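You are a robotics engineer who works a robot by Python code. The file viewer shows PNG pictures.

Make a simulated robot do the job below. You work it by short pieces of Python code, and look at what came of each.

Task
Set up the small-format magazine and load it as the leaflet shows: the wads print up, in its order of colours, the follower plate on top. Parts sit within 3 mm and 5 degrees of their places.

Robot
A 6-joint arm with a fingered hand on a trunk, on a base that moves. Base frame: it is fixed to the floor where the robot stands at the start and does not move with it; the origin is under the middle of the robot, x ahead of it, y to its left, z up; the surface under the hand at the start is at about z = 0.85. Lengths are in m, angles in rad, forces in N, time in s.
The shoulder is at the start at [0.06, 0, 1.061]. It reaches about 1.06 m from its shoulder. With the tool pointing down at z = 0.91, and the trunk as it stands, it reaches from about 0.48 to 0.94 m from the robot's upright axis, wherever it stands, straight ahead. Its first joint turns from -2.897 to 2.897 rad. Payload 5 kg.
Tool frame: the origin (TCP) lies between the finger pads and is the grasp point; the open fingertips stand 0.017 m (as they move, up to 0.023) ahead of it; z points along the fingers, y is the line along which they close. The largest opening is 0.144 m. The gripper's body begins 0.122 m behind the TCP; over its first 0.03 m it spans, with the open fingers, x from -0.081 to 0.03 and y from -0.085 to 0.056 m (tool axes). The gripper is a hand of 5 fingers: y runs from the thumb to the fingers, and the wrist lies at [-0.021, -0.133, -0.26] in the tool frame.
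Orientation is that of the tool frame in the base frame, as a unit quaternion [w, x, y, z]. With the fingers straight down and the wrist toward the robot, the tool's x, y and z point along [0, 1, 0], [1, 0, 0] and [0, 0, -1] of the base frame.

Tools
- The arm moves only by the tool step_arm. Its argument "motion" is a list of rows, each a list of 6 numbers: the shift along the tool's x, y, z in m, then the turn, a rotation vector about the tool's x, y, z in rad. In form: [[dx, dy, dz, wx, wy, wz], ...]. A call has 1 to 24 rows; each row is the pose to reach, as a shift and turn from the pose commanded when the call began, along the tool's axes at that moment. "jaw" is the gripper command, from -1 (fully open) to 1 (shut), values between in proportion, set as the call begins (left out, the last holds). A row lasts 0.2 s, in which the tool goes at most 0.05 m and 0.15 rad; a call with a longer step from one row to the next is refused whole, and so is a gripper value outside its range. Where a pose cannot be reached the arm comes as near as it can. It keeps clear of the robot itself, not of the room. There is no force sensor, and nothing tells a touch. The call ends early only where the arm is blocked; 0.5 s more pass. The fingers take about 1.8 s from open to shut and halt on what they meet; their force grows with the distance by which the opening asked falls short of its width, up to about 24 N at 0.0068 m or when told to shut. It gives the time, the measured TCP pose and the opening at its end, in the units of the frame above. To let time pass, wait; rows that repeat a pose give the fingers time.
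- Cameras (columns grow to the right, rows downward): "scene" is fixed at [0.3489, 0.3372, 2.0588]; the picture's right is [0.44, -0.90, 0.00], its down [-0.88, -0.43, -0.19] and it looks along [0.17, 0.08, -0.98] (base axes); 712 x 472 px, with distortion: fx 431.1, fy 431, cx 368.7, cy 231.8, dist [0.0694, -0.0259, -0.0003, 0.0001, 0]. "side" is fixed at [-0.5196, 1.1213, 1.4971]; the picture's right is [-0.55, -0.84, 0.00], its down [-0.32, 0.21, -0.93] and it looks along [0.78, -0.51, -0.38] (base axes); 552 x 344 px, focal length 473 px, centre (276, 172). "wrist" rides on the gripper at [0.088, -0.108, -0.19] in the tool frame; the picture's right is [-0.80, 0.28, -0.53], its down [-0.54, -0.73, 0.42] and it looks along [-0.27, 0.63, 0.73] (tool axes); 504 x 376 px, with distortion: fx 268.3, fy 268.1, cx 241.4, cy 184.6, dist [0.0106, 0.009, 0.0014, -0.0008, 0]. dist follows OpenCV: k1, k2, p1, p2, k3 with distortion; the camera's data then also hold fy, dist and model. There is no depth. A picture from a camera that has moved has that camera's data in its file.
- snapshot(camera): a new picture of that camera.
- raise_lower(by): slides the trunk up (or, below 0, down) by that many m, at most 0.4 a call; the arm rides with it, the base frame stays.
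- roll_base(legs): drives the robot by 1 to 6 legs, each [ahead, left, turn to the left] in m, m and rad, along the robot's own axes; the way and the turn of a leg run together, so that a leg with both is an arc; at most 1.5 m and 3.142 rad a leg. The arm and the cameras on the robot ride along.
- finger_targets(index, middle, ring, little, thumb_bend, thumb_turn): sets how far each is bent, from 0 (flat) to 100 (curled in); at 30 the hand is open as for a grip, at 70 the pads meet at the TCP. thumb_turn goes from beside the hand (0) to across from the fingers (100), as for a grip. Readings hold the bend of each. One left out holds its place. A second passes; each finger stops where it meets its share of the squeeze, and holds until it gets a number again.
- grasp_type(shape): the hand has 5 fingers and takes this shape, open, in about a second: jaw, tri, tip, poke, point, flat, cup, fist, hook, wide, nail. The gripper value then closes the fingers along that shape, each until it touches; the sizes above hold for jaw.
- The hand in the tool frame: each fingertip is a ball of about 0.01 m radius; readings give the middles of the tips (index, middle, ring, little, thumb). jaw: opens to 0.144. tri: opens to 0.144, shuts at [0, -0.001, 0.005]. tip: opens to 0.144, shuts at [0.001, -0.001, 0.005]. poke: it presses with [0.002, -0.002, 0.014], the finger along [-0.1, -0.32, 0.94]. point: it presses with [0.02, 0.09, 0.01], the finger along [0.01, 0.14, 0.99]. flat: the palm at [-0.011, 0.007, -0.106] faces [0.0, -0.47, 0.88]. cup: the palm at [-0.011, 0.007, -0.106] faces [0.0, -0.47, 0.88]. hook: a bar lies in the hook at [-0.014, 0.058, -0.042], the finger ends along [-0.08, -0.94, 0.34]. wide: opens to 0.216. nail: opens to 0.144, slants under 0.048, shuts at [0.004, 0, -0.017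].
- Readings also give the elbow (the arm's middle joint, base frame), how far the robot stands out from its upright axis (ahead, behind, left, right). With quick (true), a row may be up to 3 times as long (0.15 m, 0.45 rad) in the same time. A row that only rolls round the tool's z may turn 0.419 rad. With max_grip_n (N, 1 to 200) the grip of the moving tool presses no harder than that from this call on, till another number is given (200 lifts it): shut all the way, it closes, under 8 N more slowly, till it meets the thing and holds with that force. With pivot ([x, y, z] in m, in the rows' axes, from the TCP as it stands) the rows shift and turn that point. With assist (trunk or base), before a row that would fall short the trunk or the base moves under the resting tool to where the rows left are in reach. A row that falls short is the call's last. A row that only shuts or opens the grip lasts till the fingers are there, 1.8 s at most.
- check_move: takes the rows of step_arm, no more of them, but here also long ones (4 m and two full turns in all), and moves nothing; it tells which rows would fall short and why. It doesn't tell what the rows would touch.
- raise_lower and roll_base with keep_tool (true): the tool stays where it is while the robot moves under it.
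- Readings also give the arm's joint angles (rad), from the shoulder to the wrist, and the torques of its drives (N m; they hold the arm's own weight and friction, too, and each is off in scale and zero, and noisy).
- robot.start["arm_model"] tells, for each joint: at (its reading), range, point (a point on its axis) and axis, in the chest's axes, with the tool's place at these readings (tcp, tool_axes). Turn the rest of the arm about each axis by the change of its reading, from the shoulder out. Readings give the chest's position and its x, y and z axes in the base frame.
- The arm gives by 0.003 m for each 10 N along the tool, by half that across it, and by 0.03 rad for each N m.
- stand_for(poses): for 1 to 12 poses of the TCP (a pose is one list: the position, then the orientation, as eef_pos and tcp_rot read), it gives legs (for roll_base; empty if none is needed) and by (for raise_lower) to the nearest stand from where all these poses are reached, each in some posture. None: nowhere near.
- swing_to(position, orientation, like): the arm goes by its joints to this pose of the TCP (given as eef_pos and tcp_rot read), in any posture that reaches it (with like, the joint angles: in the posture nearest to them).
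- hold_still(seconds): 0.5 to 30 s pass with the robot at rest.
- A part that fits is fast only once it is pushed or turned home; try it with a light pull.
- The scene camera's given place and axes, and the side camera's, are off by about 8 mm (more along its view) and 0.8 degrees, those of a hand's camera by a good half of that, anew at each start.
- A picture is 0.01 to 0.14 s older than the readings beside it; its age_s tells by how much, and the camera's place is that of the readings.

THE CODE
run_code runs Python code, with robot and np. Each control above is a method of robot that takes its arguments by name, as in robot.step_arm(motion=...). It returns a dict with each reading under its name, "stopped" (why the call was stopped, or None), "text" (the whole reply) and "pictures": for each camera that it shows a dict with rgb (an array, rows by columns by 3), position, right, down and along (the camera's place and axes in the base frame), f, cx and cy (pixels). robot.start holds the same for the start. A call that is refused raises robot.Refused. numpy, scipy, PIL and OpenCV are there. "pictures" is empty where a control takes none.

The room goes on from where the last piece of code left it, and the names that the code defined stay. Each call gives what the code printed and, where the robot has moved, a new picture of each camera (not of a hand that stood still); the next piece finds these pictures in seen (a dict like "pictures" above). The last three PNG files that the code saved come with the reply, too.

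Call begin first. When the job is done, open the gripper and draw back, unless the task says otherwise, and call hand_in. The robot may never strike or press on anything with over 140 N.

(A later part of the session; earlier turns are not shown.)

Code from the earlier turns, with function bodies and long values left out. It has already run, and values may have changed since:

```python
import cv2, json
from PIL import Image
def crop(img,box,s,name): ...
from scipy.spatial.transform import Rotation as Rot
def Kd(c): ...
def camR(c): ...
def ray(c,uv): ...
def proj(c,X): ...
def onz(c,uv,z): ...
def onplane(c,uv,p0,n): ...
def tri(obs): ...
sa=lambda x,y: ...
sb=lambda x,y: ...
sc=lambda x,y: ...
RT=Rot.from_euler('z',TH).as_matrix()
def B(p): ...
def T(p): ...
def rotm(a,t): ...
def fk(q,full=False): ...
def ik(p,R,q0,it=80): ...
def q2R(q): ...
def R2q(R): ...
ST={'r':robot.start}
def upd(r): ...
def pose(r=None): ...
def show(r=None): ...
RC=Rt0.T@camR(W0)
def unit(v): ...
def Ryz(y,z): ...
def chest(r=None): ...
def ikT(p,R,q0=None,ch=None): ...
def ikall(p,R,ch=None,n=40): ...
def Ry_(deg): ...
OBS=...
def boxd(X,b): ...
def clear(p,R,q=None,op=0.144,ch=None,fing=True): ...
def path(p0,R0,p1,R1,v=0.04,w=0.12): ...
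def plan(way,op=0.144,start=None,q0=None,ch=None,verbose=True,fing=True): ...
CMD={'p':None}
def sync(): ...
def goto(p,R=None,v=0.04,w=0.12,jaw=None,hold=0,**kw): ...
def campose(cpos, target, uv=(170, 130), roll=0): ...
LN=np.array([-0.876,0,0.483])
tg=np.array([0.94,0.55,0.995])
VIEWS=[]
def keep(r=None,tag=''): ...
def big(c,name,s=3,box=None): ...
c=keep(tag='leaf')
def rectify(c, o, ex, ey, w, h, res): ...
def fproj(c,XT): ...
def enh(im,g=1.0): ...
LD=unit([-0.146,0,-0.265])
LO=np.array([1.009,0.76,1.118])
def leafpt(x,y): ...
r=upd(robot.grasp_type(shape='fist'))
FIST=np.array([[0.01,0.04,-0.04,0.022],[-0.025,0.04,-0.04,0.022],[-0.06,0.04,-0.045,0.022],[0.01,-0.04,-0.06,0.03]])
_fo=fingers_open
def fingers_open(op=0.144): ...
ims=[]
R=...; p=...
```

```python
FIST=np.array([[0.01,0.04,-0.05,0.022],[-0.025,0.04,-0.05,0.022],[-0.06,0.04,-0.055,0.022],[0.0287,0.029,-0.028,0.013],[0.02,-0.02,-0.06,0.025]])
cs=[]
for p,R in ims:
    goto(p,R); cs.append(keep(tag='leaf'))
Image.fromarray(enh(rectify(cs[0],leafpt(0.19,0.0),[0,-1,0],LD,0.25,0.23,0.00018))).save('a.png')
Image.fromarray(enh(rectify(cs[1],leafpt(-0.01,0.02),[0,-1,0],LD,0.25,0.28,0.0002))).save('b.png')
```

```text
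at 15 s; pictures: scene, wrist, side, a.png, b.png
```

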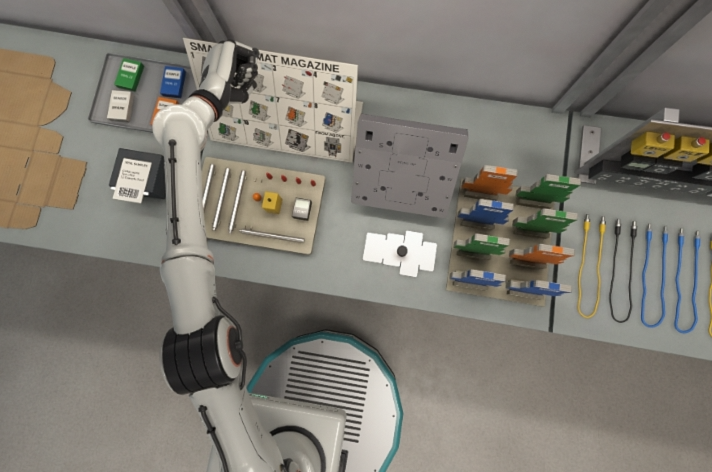

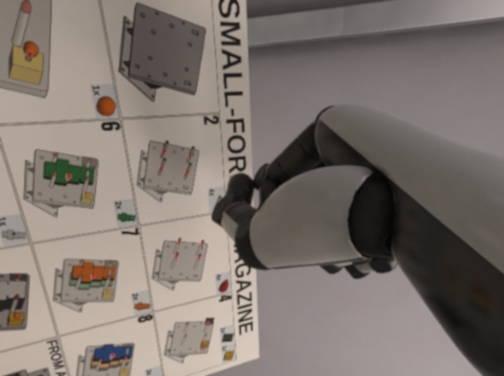

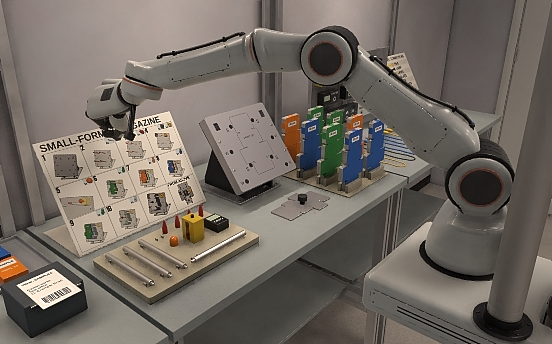

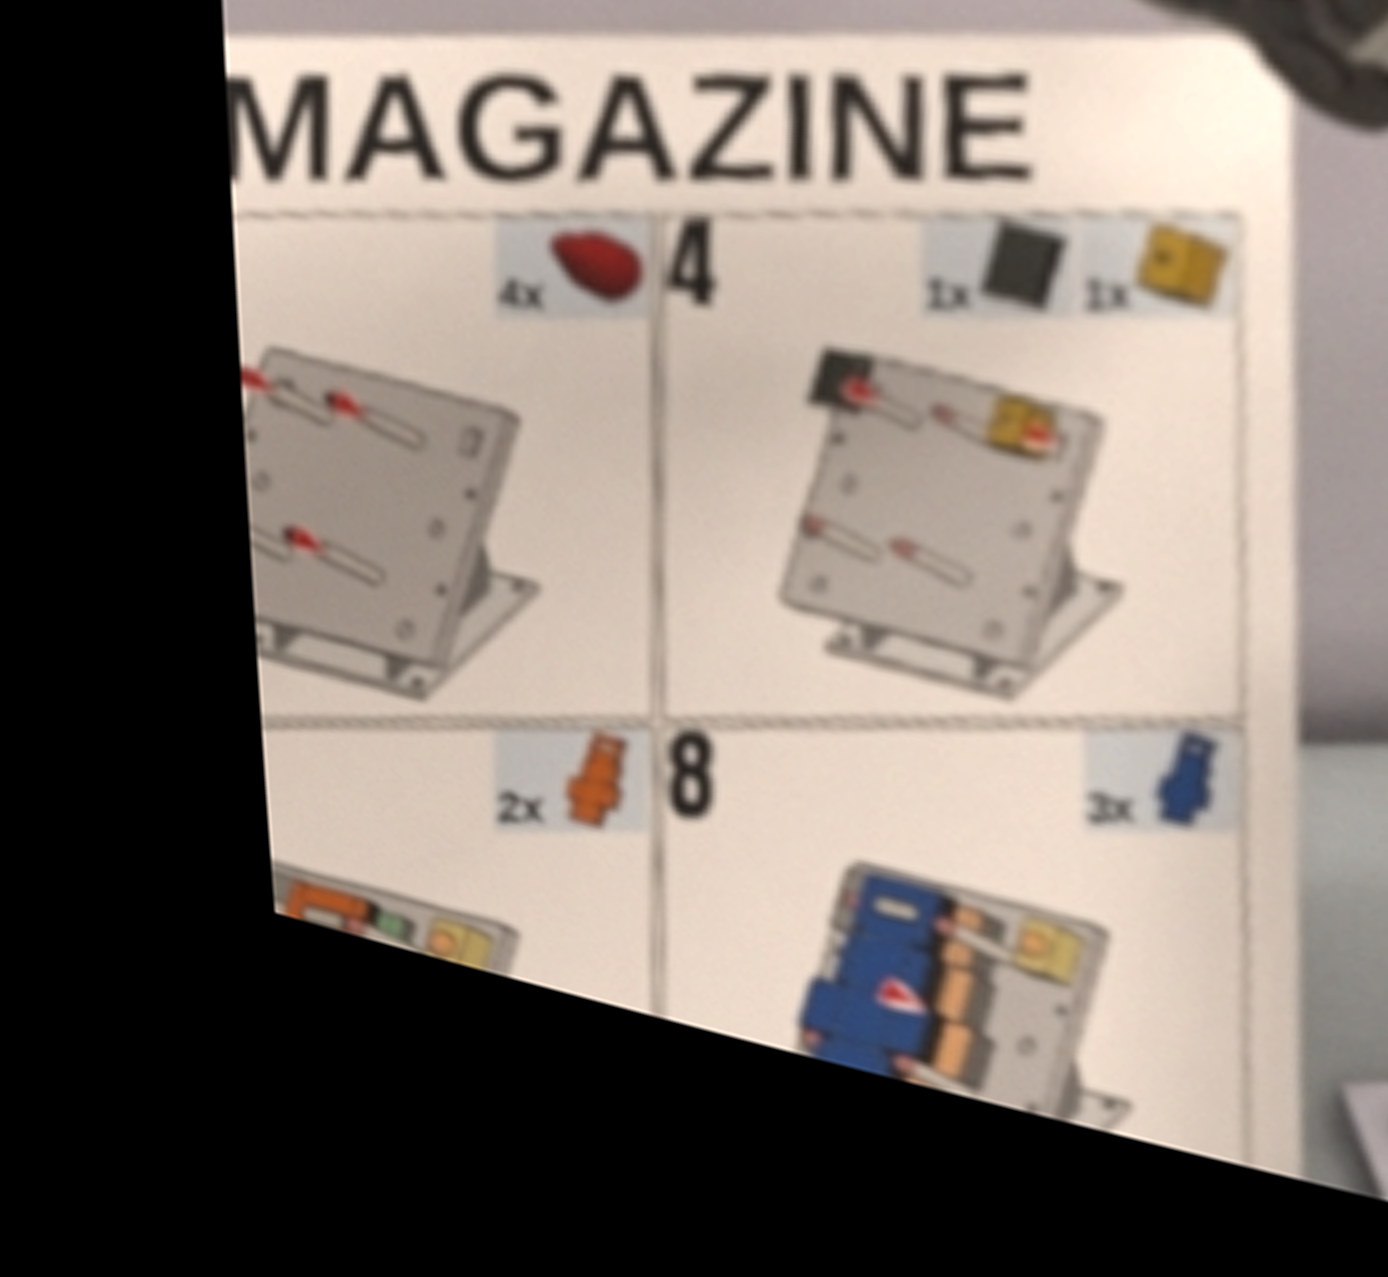

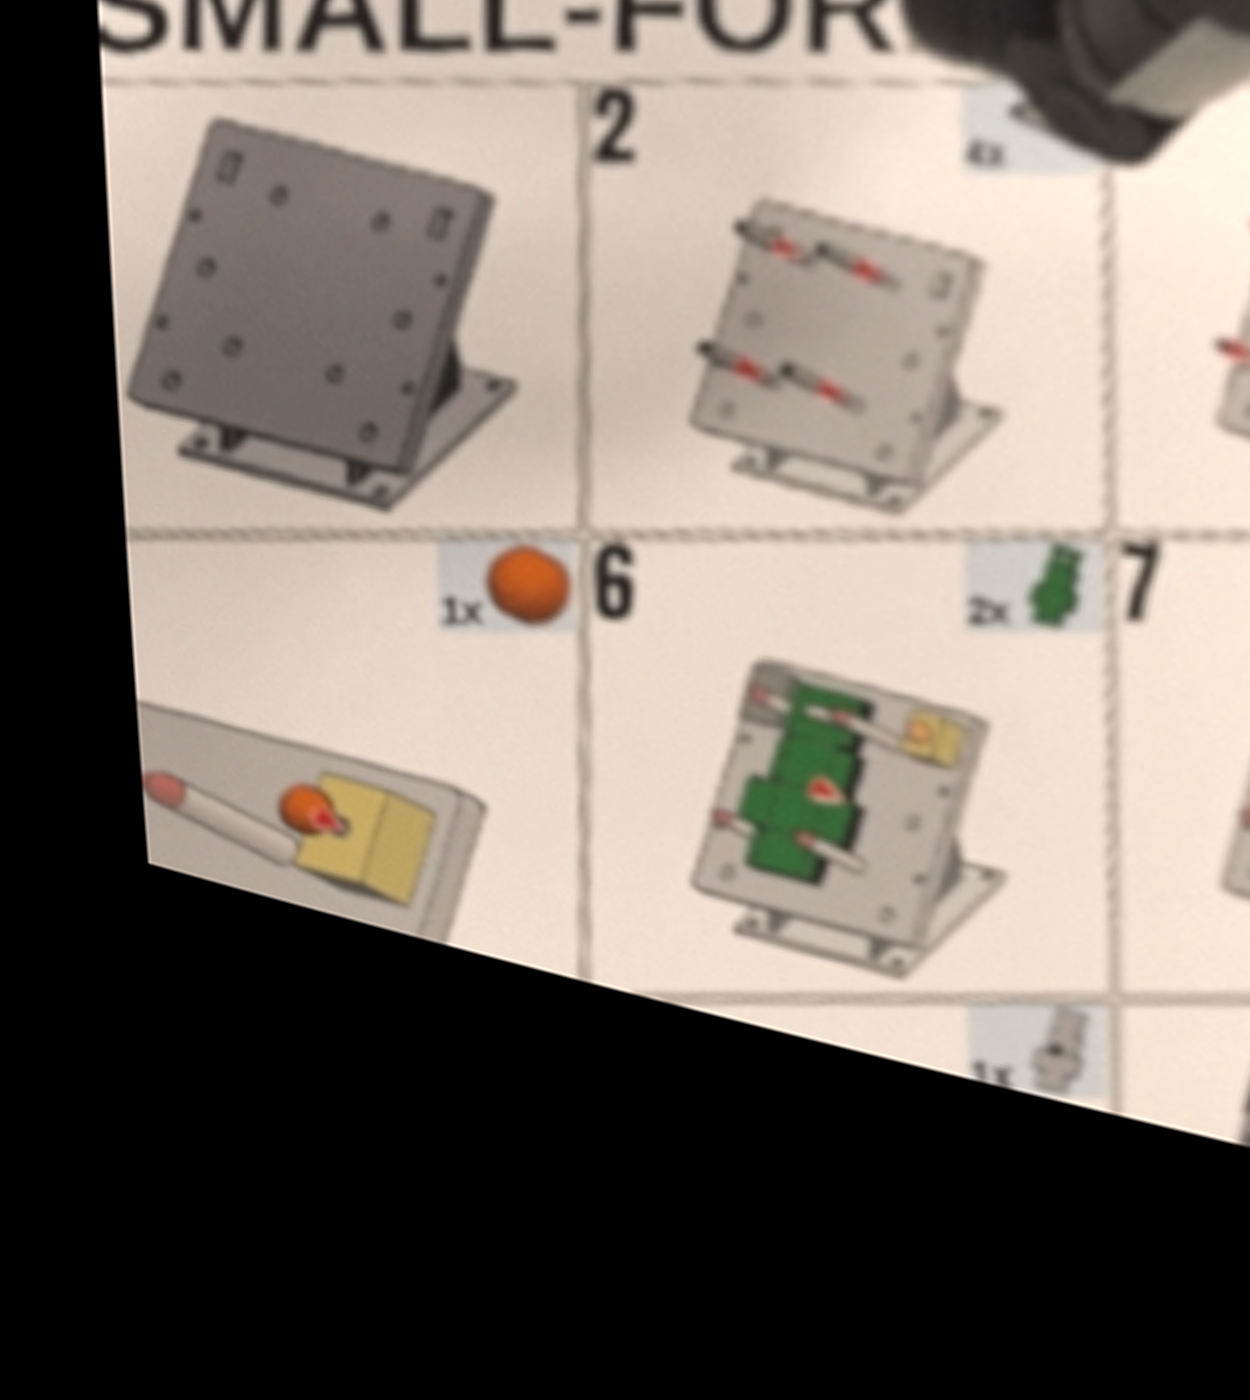

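```python
ims=[]
for i,(x,y) in enumerate([(0.09,0.22),(0.30,0.25)]):
    t=leafpt(x,y)
    p,R=campose(t+LN*0.25+[0,0,0.06],t,(150,130),-50)
    ok,q=plan([(p,R)],op=None)
    ims.append((p,R))
```

```text
ik 0.0000 dq 0.03 [-0.42  0.83  0.    1.17 -1.19  0.58  0.22] {'leaf': (0.046, 12)}
ik 0.0000 dq 0.06 [-0.11  0.67  0.    1.52 -1.49  0.21  0.57] {'leaf': (0.046, 12), 'plate': (0.048, 13)}
at 15 s; pictures: none, as the robot has not moved
```

```python
cs=[]
for p,R in ims:
    goto(p,R); cs.append(keep(tag='leaf'))
Image.fromarray(enh(rectify(cs[0],leafpt(0.0,0.11),[0,-1,0],LD,0.23,0.21,0.00018))).save('a.png')
Image.fromarray(enh(rectify(cs[1],leafpt(0.19,0.11),[0,-1,0],LD,0.24,0.21,0.00016),0.8)).save('b.png')
```

```text
at 17 s; pictures: scene, wrist, side, a.png, b.png
```

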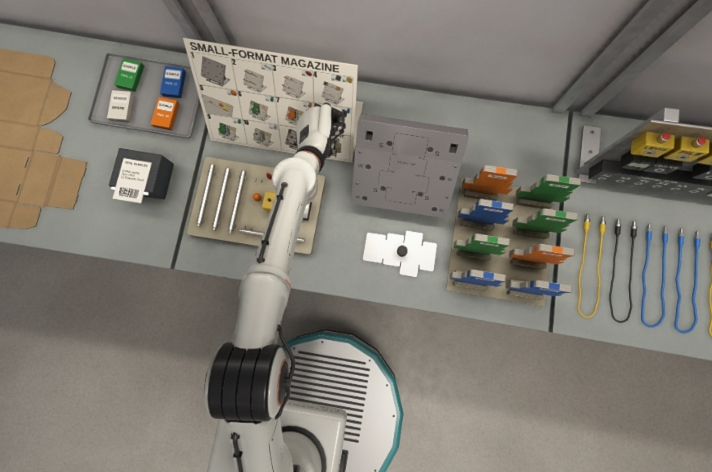

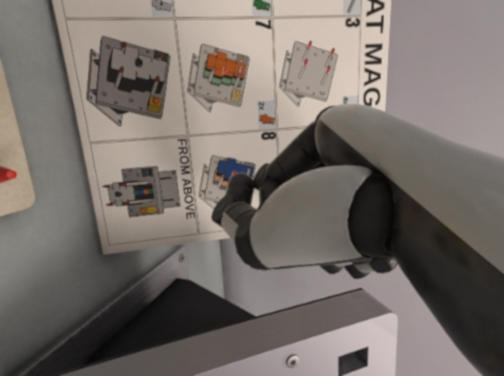

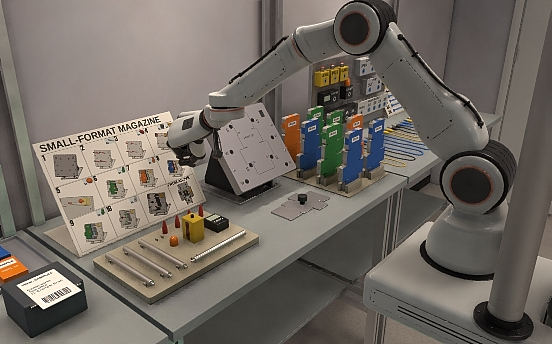

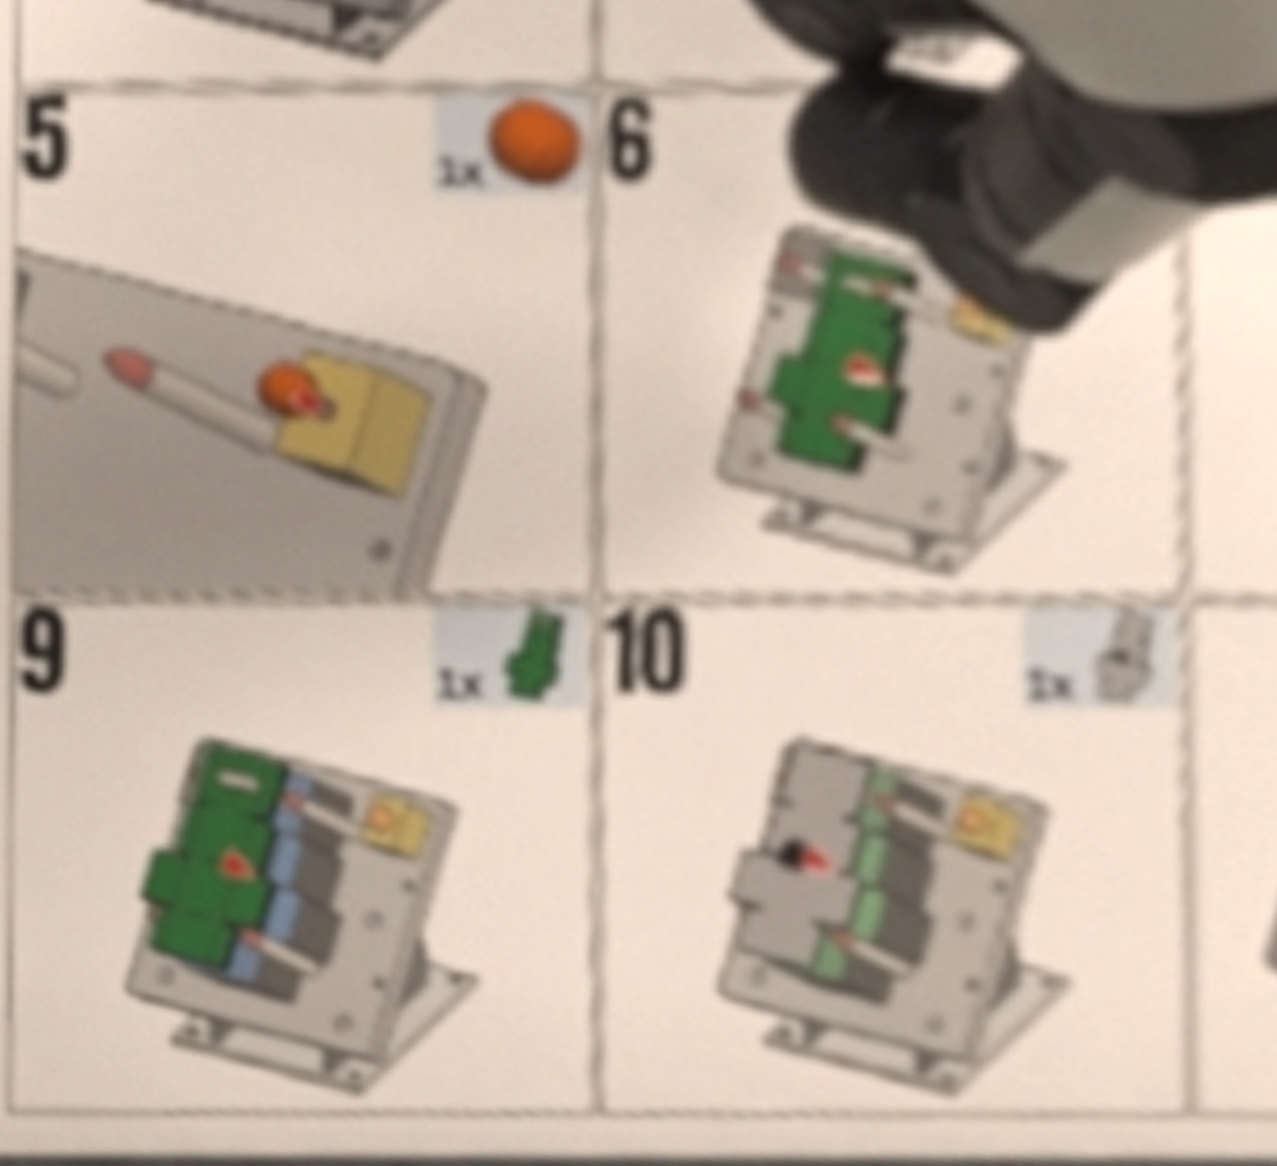

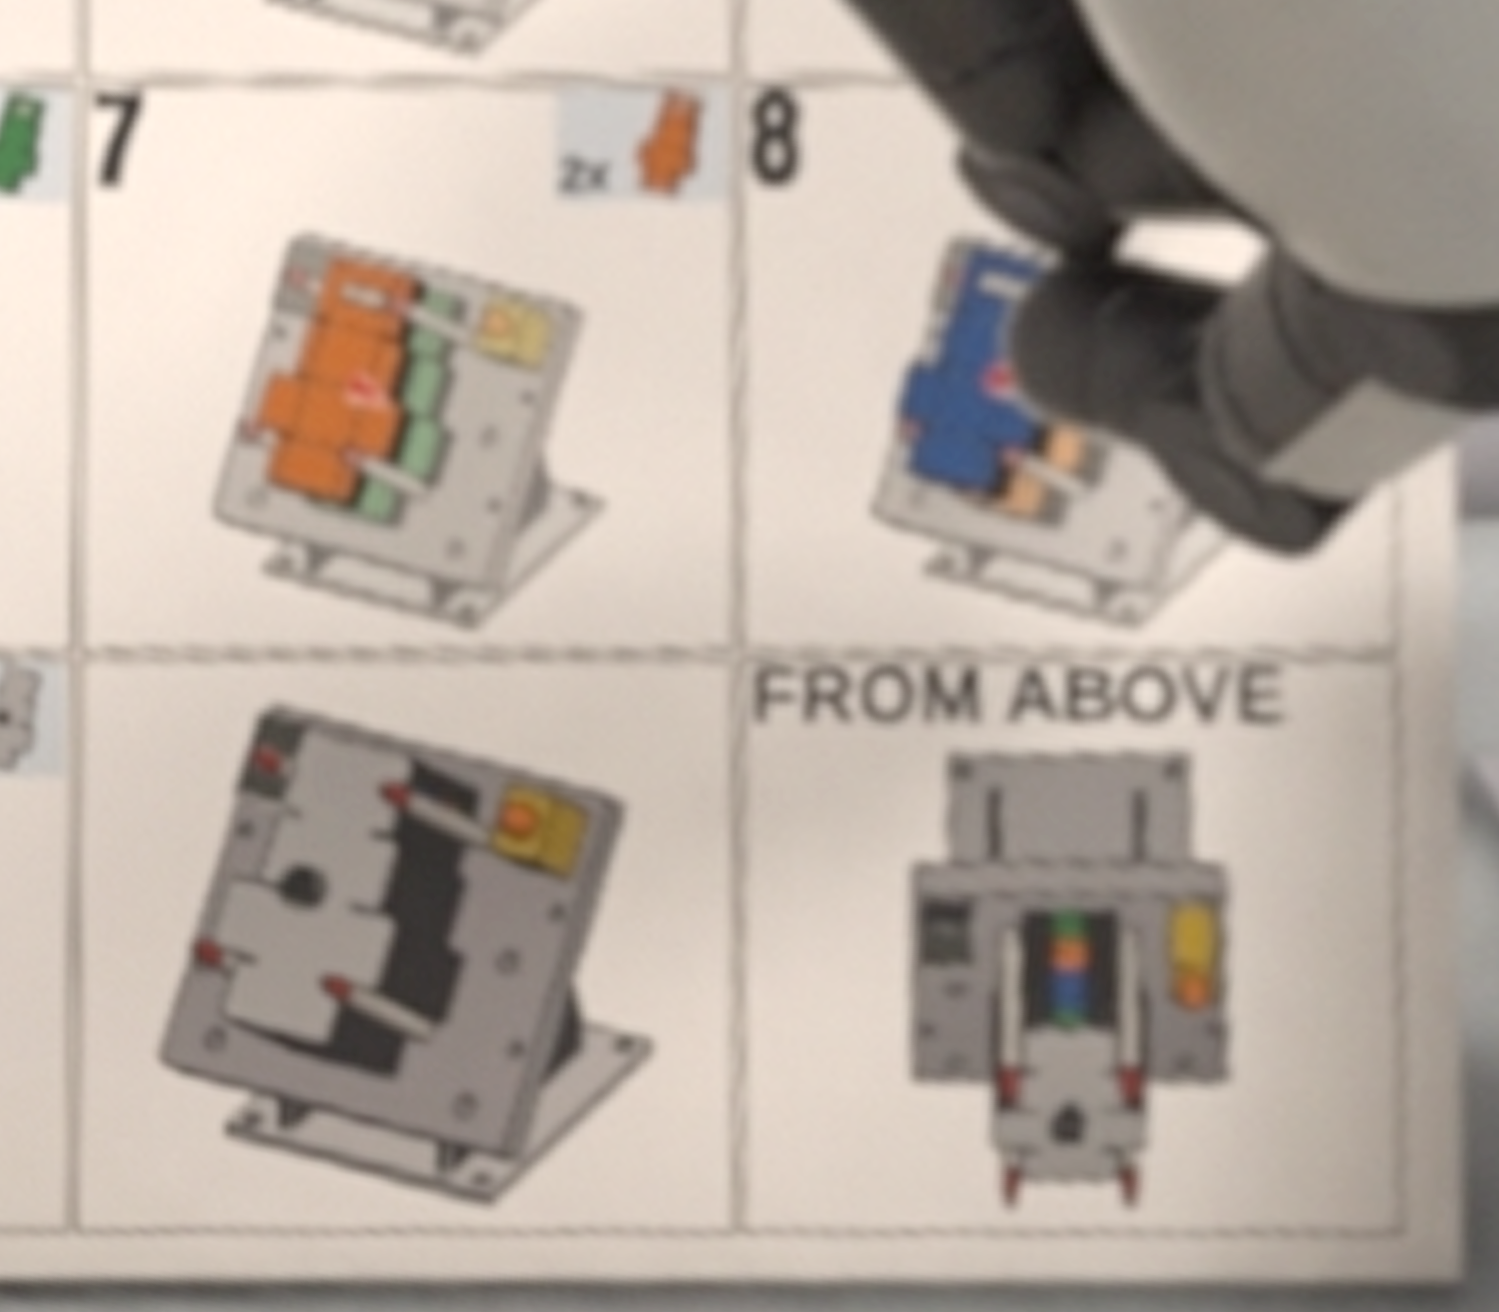

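```python
def bestview(cpos,t,uv=(150,130),op=None,rolls=range(-180,180,10),q0=None,minc=0.04,verbose=False):
    q0=np.array(q0 if q0 is not None else ST['r']['joint angles']);best=None
    for roll in rolls:
        p,R=campose(cpos,t,uv,roll)
        ok,q=plan([(p,R)],op=op,verbose=False)
        if not ok or q[5]<0.3 or q[5]>2.5: continue
        cl=min(v[0] for v in clear(p,R,q,op).values())
        if cl<minc: continue
        cost=np.abs(q-q0).sum()
        if verbose: print(roll,cl,np.round(q,2))
        if best is None or cost<best[0]: best=(cost,p,R,roll,cl,q)
    return best
goto(CMD['p']+np.array([-0.08,0.03,0.08]))
for cpos,t in [([0.52,0.62,1.10],[0.68,0.62,0.87]),([0.66,0.66,1.14],[0.69,0.62,0.87]),([0.55,0.45,1.08],[0.70,0.52,0.88])]:
    b=bestview(np.array(cpos),np.array(t),rolls=range(-120,121,15),verbose=True); print(b and b[3:])
```

```text
-120 0.093 [-0.63  0.61  0.    1.61 -1.09  0.55 -0.85]
-105 0.085 [-0.58  0.59  0.    1.62 -1.07  0.56 -0.65]
-90 0.067 [-0.54  0.57  0.    1.64 -1.05  0.56 -0.44]
-75 0.049 [-0.5   0.54  0.    1.68 -1.04  0.55 -0.21]
(-75, 0.049, array([-0.4952,  0.5364,  0.    ,  1.6823, -1.0445,  0.5544, -0.2094]))
-75 0.05 [-0.44  1.34  0.    0.25 -0.82  1.75 -1.41]
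-60 0.044 [-0.41  1.15  0.    0.59 -0.76  1.59 -1.06]
60 0.043 [-0.45  0.56  0.    1.66 -0.5   1.18  1.27]
75 0.056 [-0.5   0.56  0.    1.68 -0.45  1.15  1.57]
90 0.052 [-0.55  0.57  0.    1.66 -0.42  1.12  1.87]
105 0.05 [-0.59  0.61  0.    1.62 -0.4   1.11  2.17]
120 0.047 [-0.62  0.66  0.    1.54 -0.39  1.11  2.46]
(60, 0.043, array([-0.4522,  0.559 ,  0.    ,  1.6567, -0.4976,  1.1803,  1.2746]))
None
at 19 s; pictures: scene, wrist, side
```

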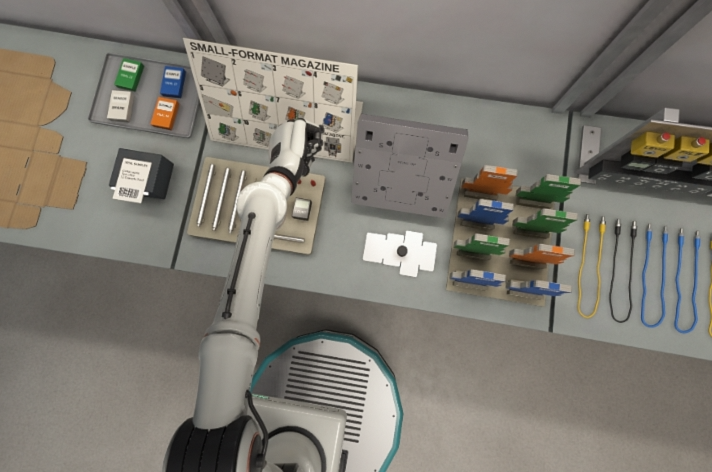

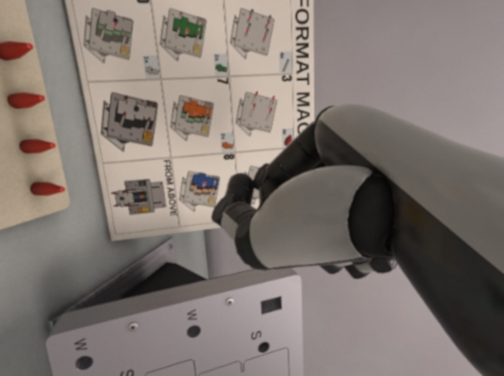

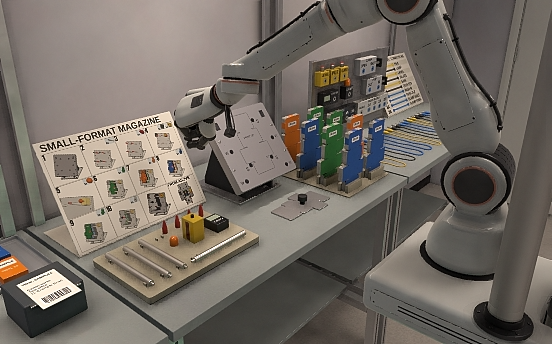

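```python
def safe_goto(p,R,op=None,minc=0.02,**kw):
    p0,R0=pose();q=np.array(ST['r']['joint angles']);mc=1
    for a,b in path(p0,R0,np.array(p,float),R,0.02,0.06)[1:]:
        qn,e=ikT(a,b,q)
        if e>1e-3 or np.abs(qn-q).max()>0.5: raise RuntimeError('ik %.4f %s %s'%(e,q,qn))
        q=qn;cl=clear(a,b,q,op);k=min(cl,key=lambda k:cl[k][0])
        if cl[k][0]<minc: raise RuntimeError('clearance %s %s at %s'%(k,cl[k],a))
    return goto(p,R,**kw)
p,R=campose(np.array([0.52,0.62,1.10]),np.array([0.68,0.63,0.87]),(150,130),-90)
safe_goto(p,R); c1=keep(tag='tray'); big(c1,'a.png')
p,R=campose(np.array([0.62,0.64,1.14]),np.array([0.69,0.62,0.87]),(150,130),-130)
try:
    safe_goto(p,R); c2=keep(tag='tray'); big(c2,'b.png')
except RuntimeError as e: print(e)
```

```text
at 23 s; pictures: scene, wrist, side, a.png, b.png
```

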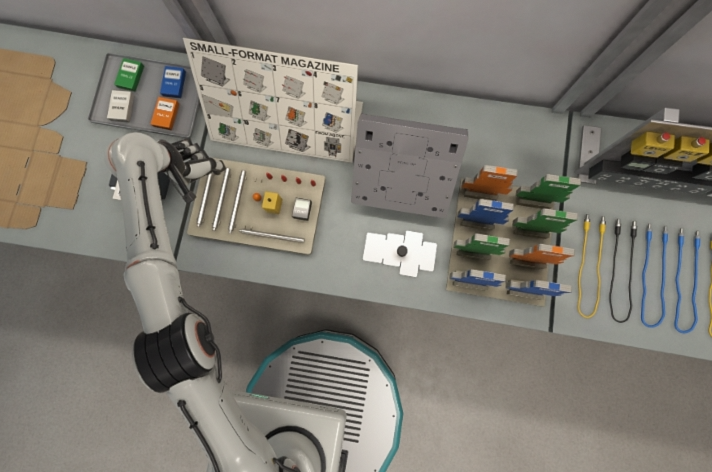

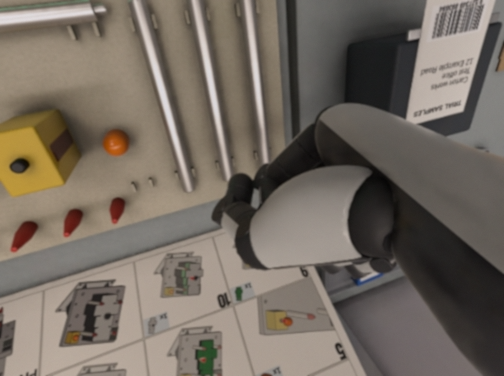

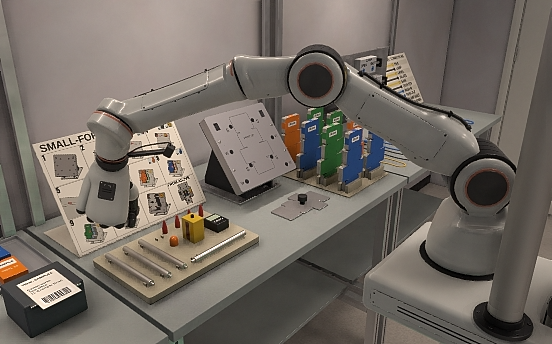

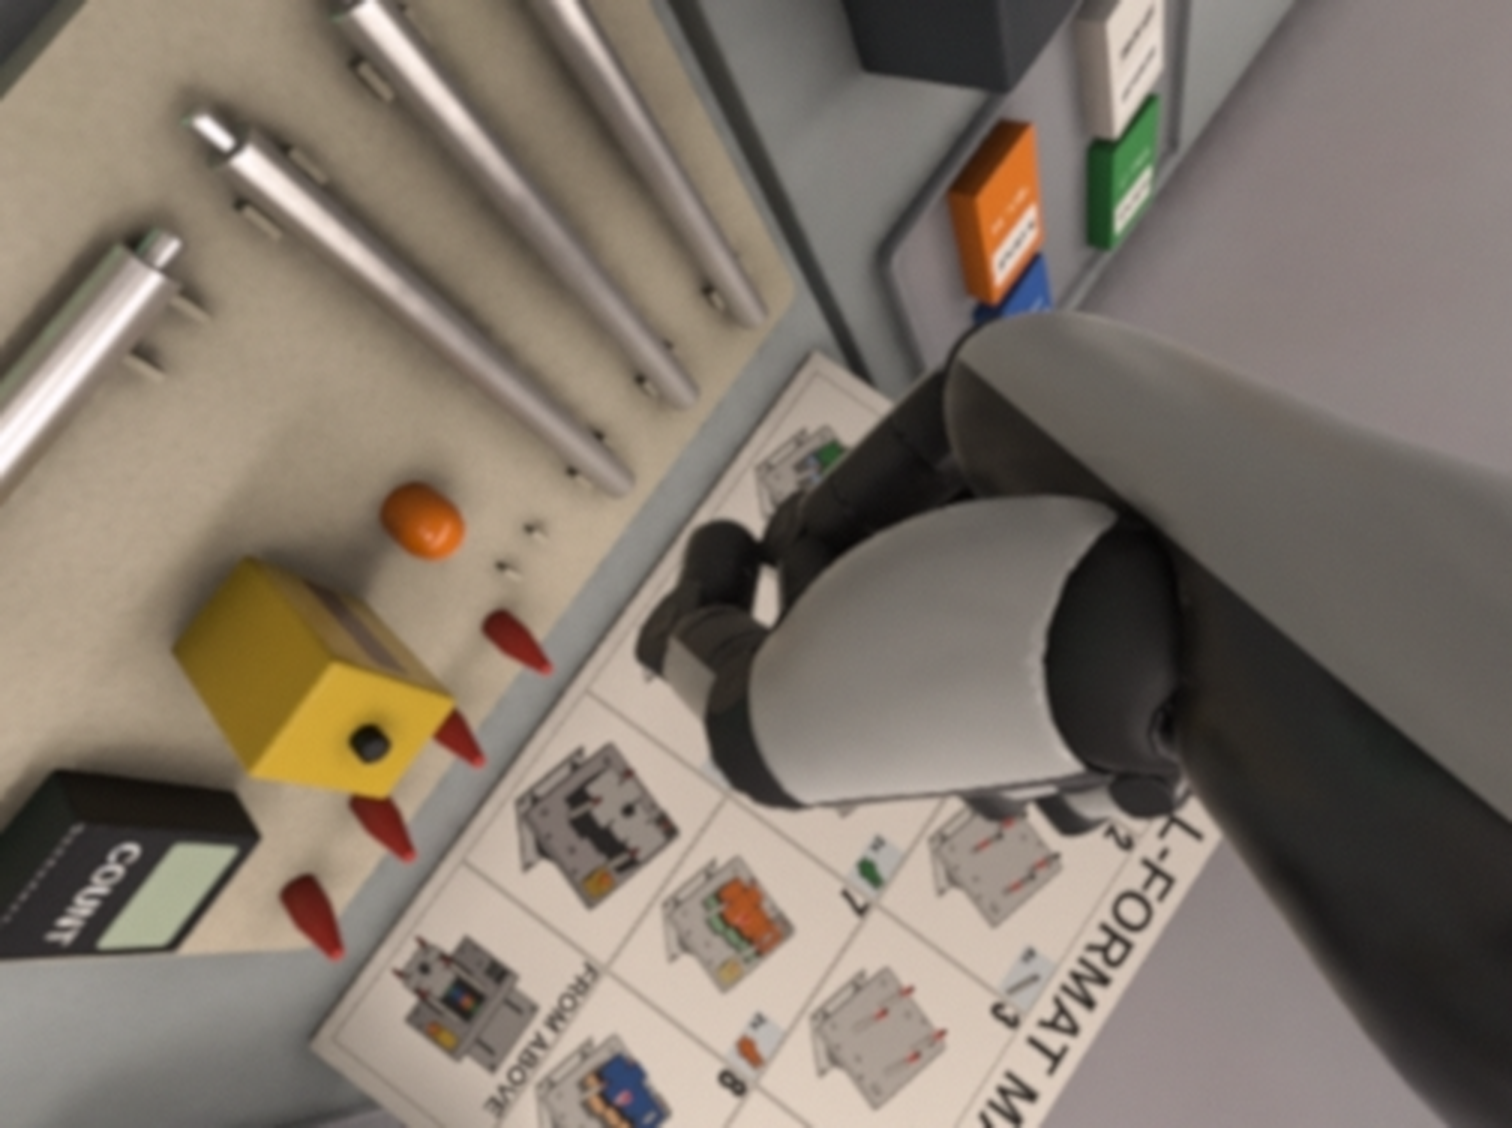

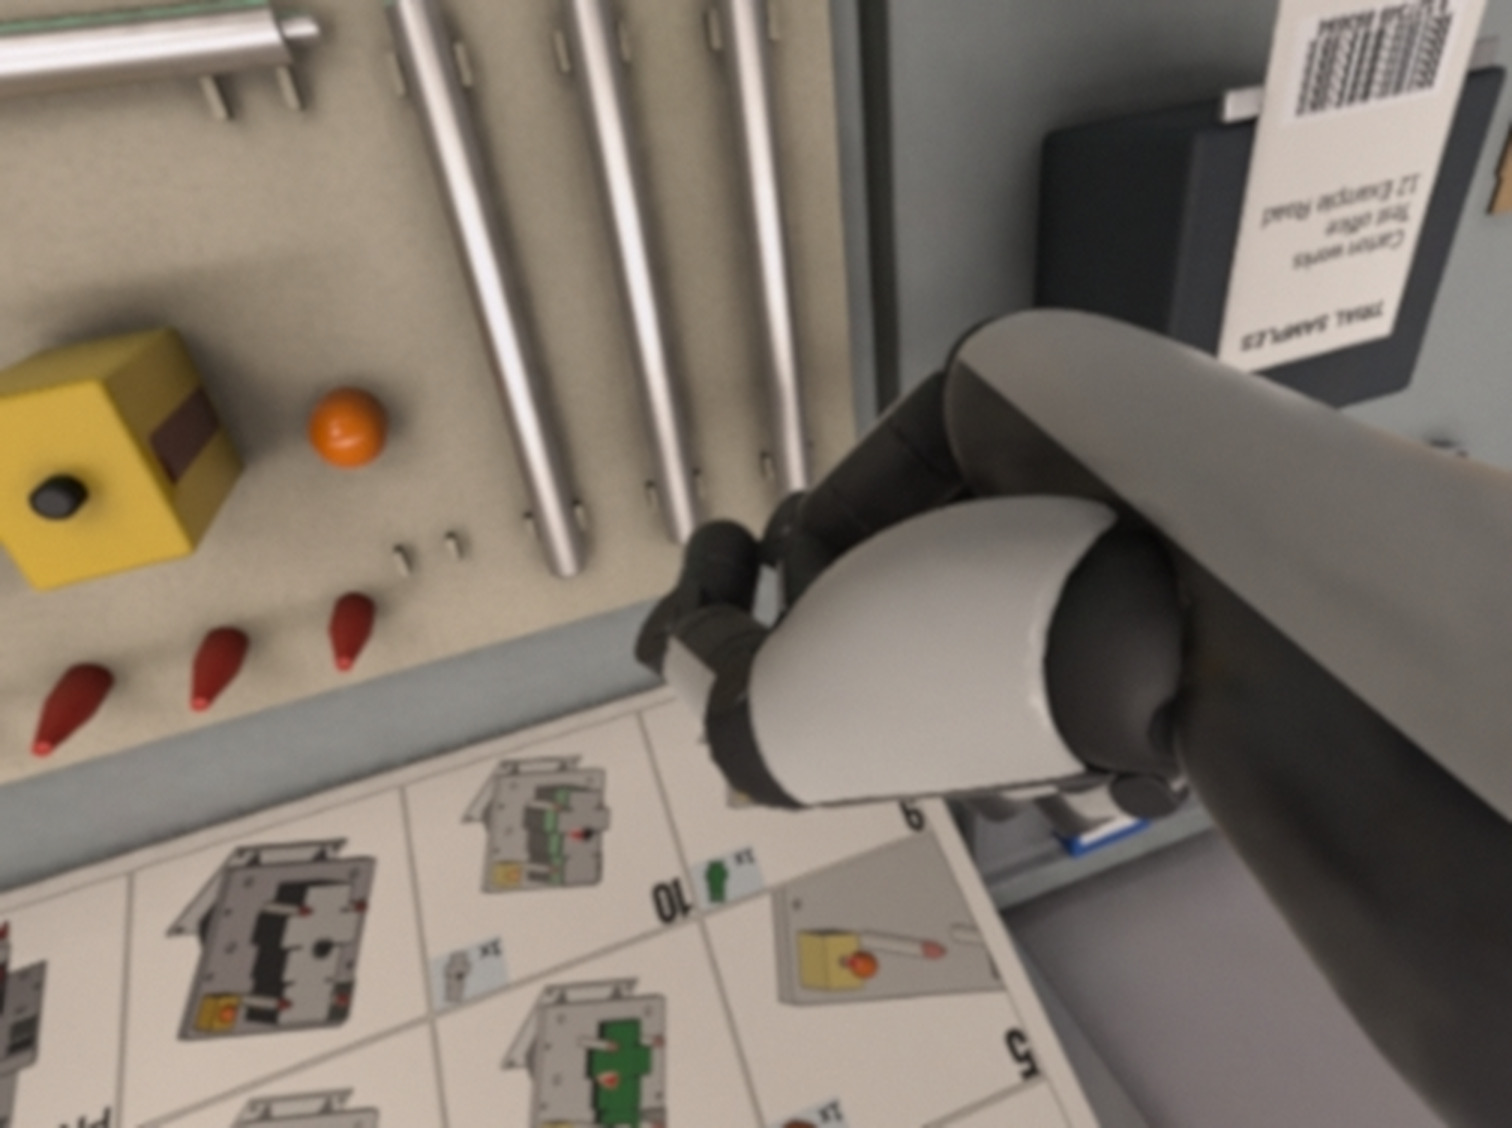

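```python
OBS['printer']=(np.array([0.69,0.90,0.89]),np.eye(3),np.array([0.09,0.065,0.045]))
PN=np.array([-0.8,0,0.6]);PU=np.array([0.6,0,0.8]);PCEN=np.array([0.80,0.186,1.017])
goto(CMD['p']+np.array([-0.06,-0.03,0.12]))
p,R=campose(PCEN+PN*0.30,PCEN,(140,130),-50)
ok,q=plan([(p+[-0.05,0.05,0.08],R),(p,R)],op=None)
safe_goto(p+[-0.05,0.05,0.08],R);safe_goto(p,R); c=keep(tag='plate'); big(c,'a.png')
```

```text
ik 0.0000 dq 0.08 [ 0.35  0.08  0.    1.85  0.7   0.33 -1.91] {}
ik 0.0000 dq 0.09 [ 0.41  0.33  0.    1.74  1.21  0.3  -2.44] {}
at 30 s; pictures: scene, wrist, side, a.png
```

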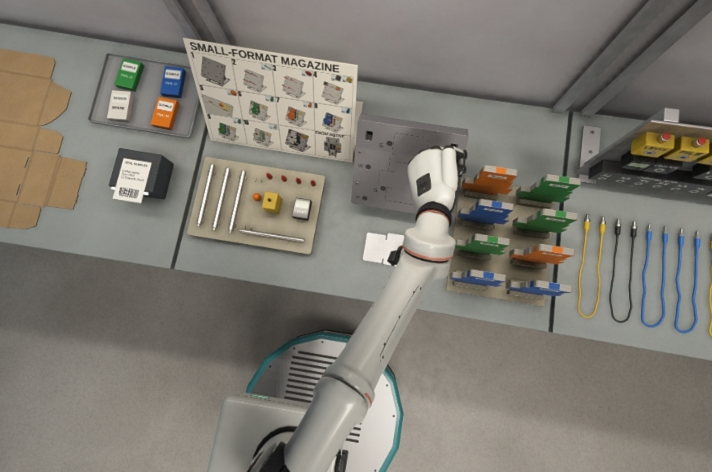

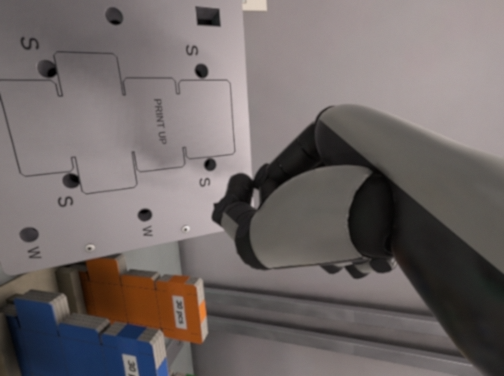

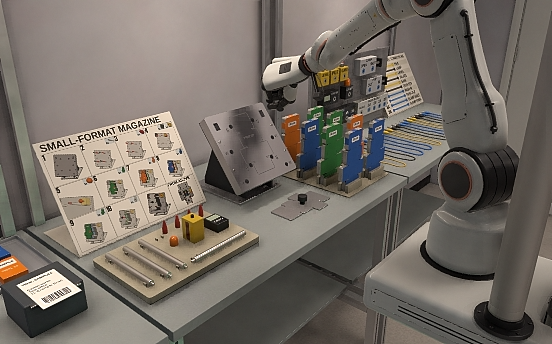

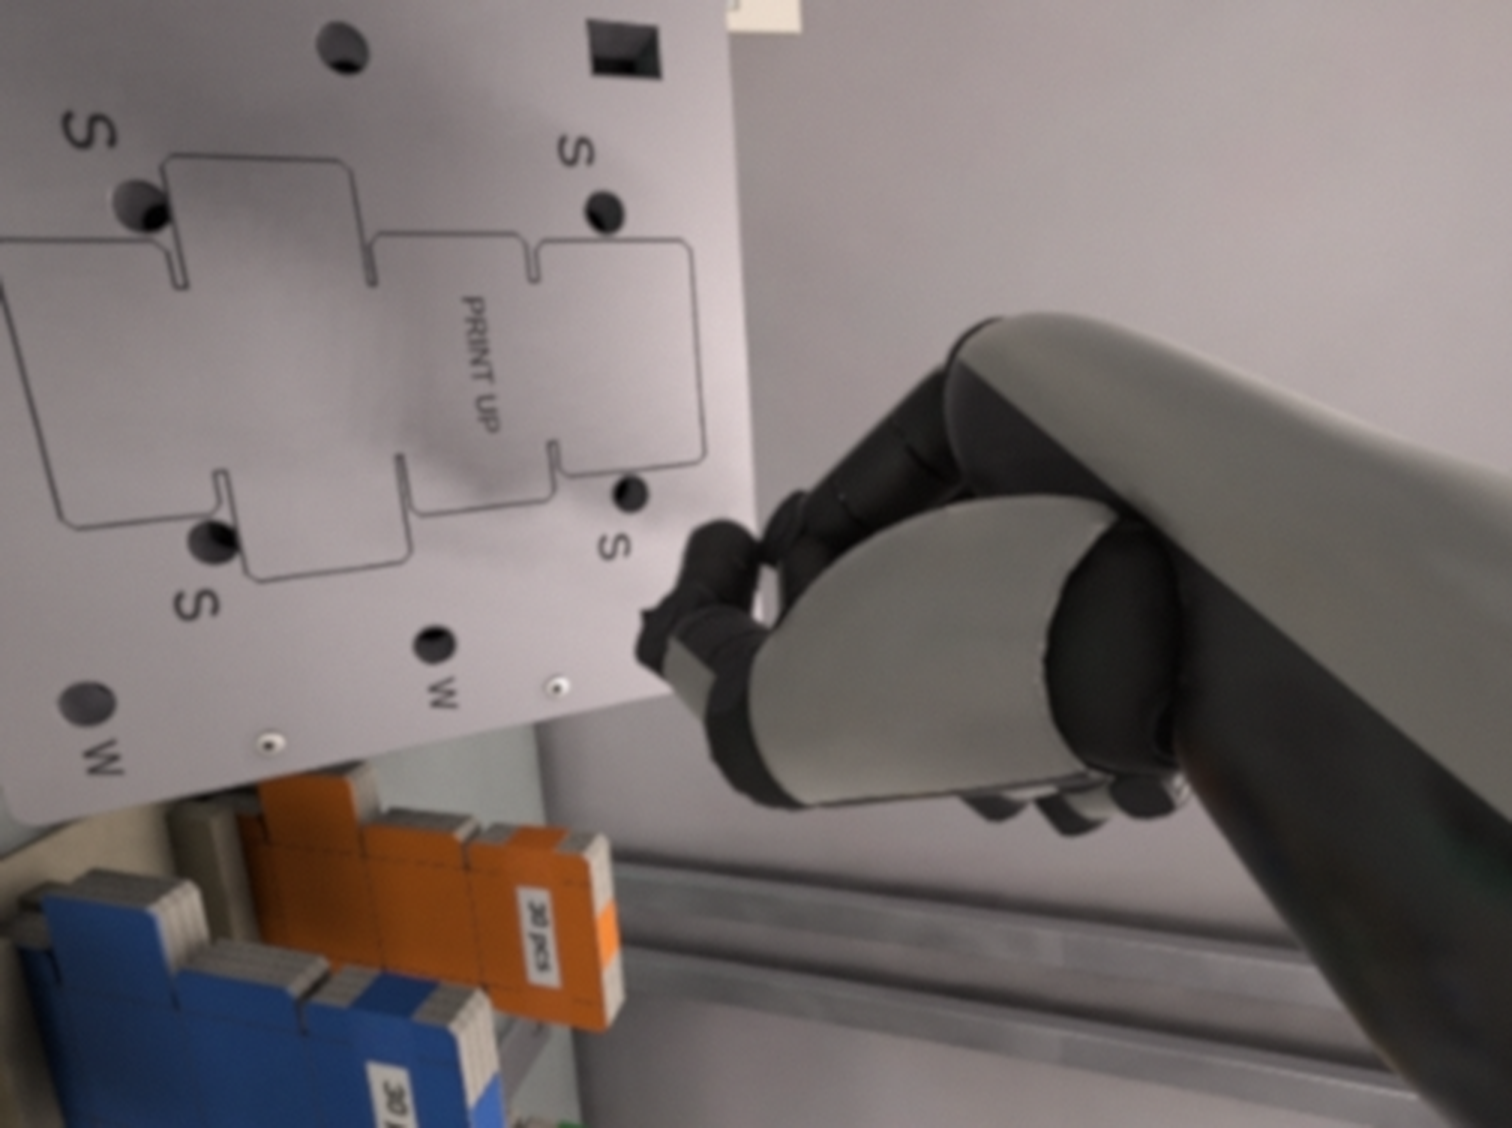

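```python
for c in VIEWS:
    Rt=q2R(c['rot']); print(c['tag'],Rt.T@(c['position']-c['eef']),np.degrees(Rot.from_matrix((Rt@RC).T@camR(c)).as_rotvec()))
rng=np.random.default_rng(1)
def try_path(p0,R0,p,R,q,op,minc,q5=0.22):
    for a,b in path(p0,R0,p,R,0.03,0.08):
        qn,e=ikT(a,b,q)
        if e>1e-3 or np.abs(qn-q).max()>0.4 or abs(qn[5])<q5 or abs(qn[6])>2.85 or abs(qn[4])>2.7 or qn[3]<0.4 or qn[3]>2.45: return None
        q=qn
        if min(v[0] for v in clear(a,b,q,op).values())<minc: return None
    return q
seq=[];p0,R0=pose();q=np.array(ST['r']['joint angles'])
n=0
while len(seq)<12 and n<1500:
    n+=1
    d=unit(PN+np.array([0,1,0])*rng.uniform(-.6,.6)+PU*rng.uniform(-.2,1.0))
    roll=rng.uniform(-130,60)
    p,R=campose(PCEN+d*rng.uniform(0.27,0.34),PCEN,(rng.uniform(120,170),rng.uniform(130,200)),roll)
    if any(np.linalg.norm(Rot.from_matrix(R.T@s[1]).as_rotvec())<0.35 for s in seq):continue
    qn=try_path(p0,R0,p,R,q,None,0.035)
    if qn is None: continue
    seq.append((p,R));p0,R0,q=p,R,qn;print(n,round(roll),d,np.round(q,2))
```

```text
leaf [ 0.0859 -0.1068 -0.1908] [ 0.0662 -0.1779 -0.0309]
leaf [ 0.0873 -0.1096 -0.1889] [ 0.023  -0.1676 -0.1714]
leaf [ 0.0868 -0.1075 -0.1903] [ 0.1144  0.0334 -0.1267]
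leaf [ 0.0867 -0.1095 -0.1879] [ 0.0757  0.0015 -0.1349]
leaf [ 0.0861 -0.1091 -0.1891] [ 0.1822  0.0026 -0.0808]
tray [ 0.0884 -0.1087 -0.1899] [-0.0423 -0.0196 -0.1948]
tray [ 0.0879 -0.1096 -0.1908] [ 0.0336 -0.1011 -0.1142]
plate [ 0.0883 -0.1087 -0.1901] [ 0.0441 -0.1061 -0.0534]
6 -12 [-0.8349  0.0192  0.5501] [ 0.55  0.32  0.    1.9   1.65  0.62 -2.46]
12 23 [-0.3833 -0.2849  0.8786] [ 0.54  0.98  0.    0.57  0.03  1.51 -1.26]
14 -5 [-0.205   0.2847  0.9364] [ 0.23  0.52  0.    1.33 -0.66  1.26  0.41]
18 24 [-0.3788  0.3591  0.853 ] [ 0.17  0.3   0.    1.77 -0.75  0.87  1.13]
19 -81 [-0.6381  0.51    0.5769] [ 0.04  0.41  0.    1.65 -1.47  0.48  0.13]
21 8 [-0.2446  0.0805  0.9663] [ 0.35  0.8   0.    0.84 -0.46  1.4  -0.6 ]
24 -115 [-0.5084  0.2067  0.8359] [ 0.08  0.55  0.    1.24 -0.39  0.77 -1.83]
31 -90 [-0.5492  0.2721  0.7902] [ 0.11  0.42  0.    1.38 -0.49  0.66 -1.23]
32 31 [-0.6244  0.5113  0.5906] [ 0.07  0.23  0.    2.2  -2.04  0.65  2.66]
38 -103 [-0.477  -0.358   0.8027] [0.38 0.53 0.   1.24 0.41 1.28 2.82]
54 -90 [-0.7766 -0.4591  0.4313] [0.52 0.48 0.   1.67 1.25 1.01 2.41]
76 -100 [-0.1859 -0.2852  0.9403] [ 0.26  0.92  0.    0.52 -0.22  1.99  2.65]
at 30 s; pictures: none, as the robot has not moved
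```

```python
def keep(r=None,tag=''):
    r=robot.snapshot(camera='wrist'); c=dict(r['pictures']['wrist']); c['tag']=tag
    c['eef']=np.array(ST['r']['eef_pos']);c['rot']=np.array(ST['r']['tcp_rot']);c['q']=np.array(ST['r']['joint angles'])
    c['cmd']=(CMD['p'].copy(),CMD['R'].copy());c['ch']=chest();c['tips']=np.array(ST['r']['fingertips'])
    VIEWS.append(c); return c
for p,R in seq[:8]:
    safe_goto(p,R,hold=1); c=keep(tag='plate')
    pm,Rm=pose(); print((pm-p)*1000,np.degrees(Rot.from_matrix(Rm@R.T).as_rotvec()),c['q'])
pv=[c for c in VIEWS if c['tag']=='plate']
def mosaic(ims,n,name):
    h,w=ims[0].shape[:2]; M=np.zeros((h*((len(ims)+n-1)//n),w*n,3),np.uint8)
    for i,im in enumerate(ims): M[i//n*h:i//n*h+h,i%n*w:i%n*w+w]=im
    Image.fromarray(M).save(name)
mosaic([c['rgb'] for c in pv],3,'a.png')
```

```text
[ 0.8087 -0.5889  0.2955] [ 0.2211 -0.0283  0.1415] [ 0.553  0.321  0.     1.906  1.649  0.632 -2.459]
[-0.061   0.9131  0.1153] [-0.2006 -0.1742 -0.2465] [ 0.543  0.96   0.     0.593  0.033  1.496 -1.258]
[-0.2403  0.2441 -0.0153] [ 0.0252 -0.3114 -0.2897] [ 0.234  0.511  0.     1.346 -0.654  1.257  0.417]
[-1.1818  0.3175 -0.3037] [0.5197 0.01   0.388 ] [ 0.175  0.293  0.     1.773 -0.738  0.864  1.115]
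[-0.2046  0.4975 -0.8359] [-0.1614  0.1685 -0.028 ] [ 0.04   0.408  0.     1.653 -1.471  0.478  0.124]
[-0.3014 -0.0057 -0.912 ] [ 0.426   0.0903 -0.0821] [ 0.349  0.792  0.     0.845 -0.454  1.398 -0.602]
[ 0.3668 -0.5321 -1.3251] [ 0.0511  0.2667 -0.0134] [ 0.08   0.545  0.     1.25  -0.384  0.773 -1.836]
[-1.121   1.0499  0.5236] [ 0.4099  0.0465 -0.0688] [ 0.115  0.414  0.     1.388 -0.476  0.663 -1.243]
at 49 s; pictures: scene, wrist, side, a.png
```

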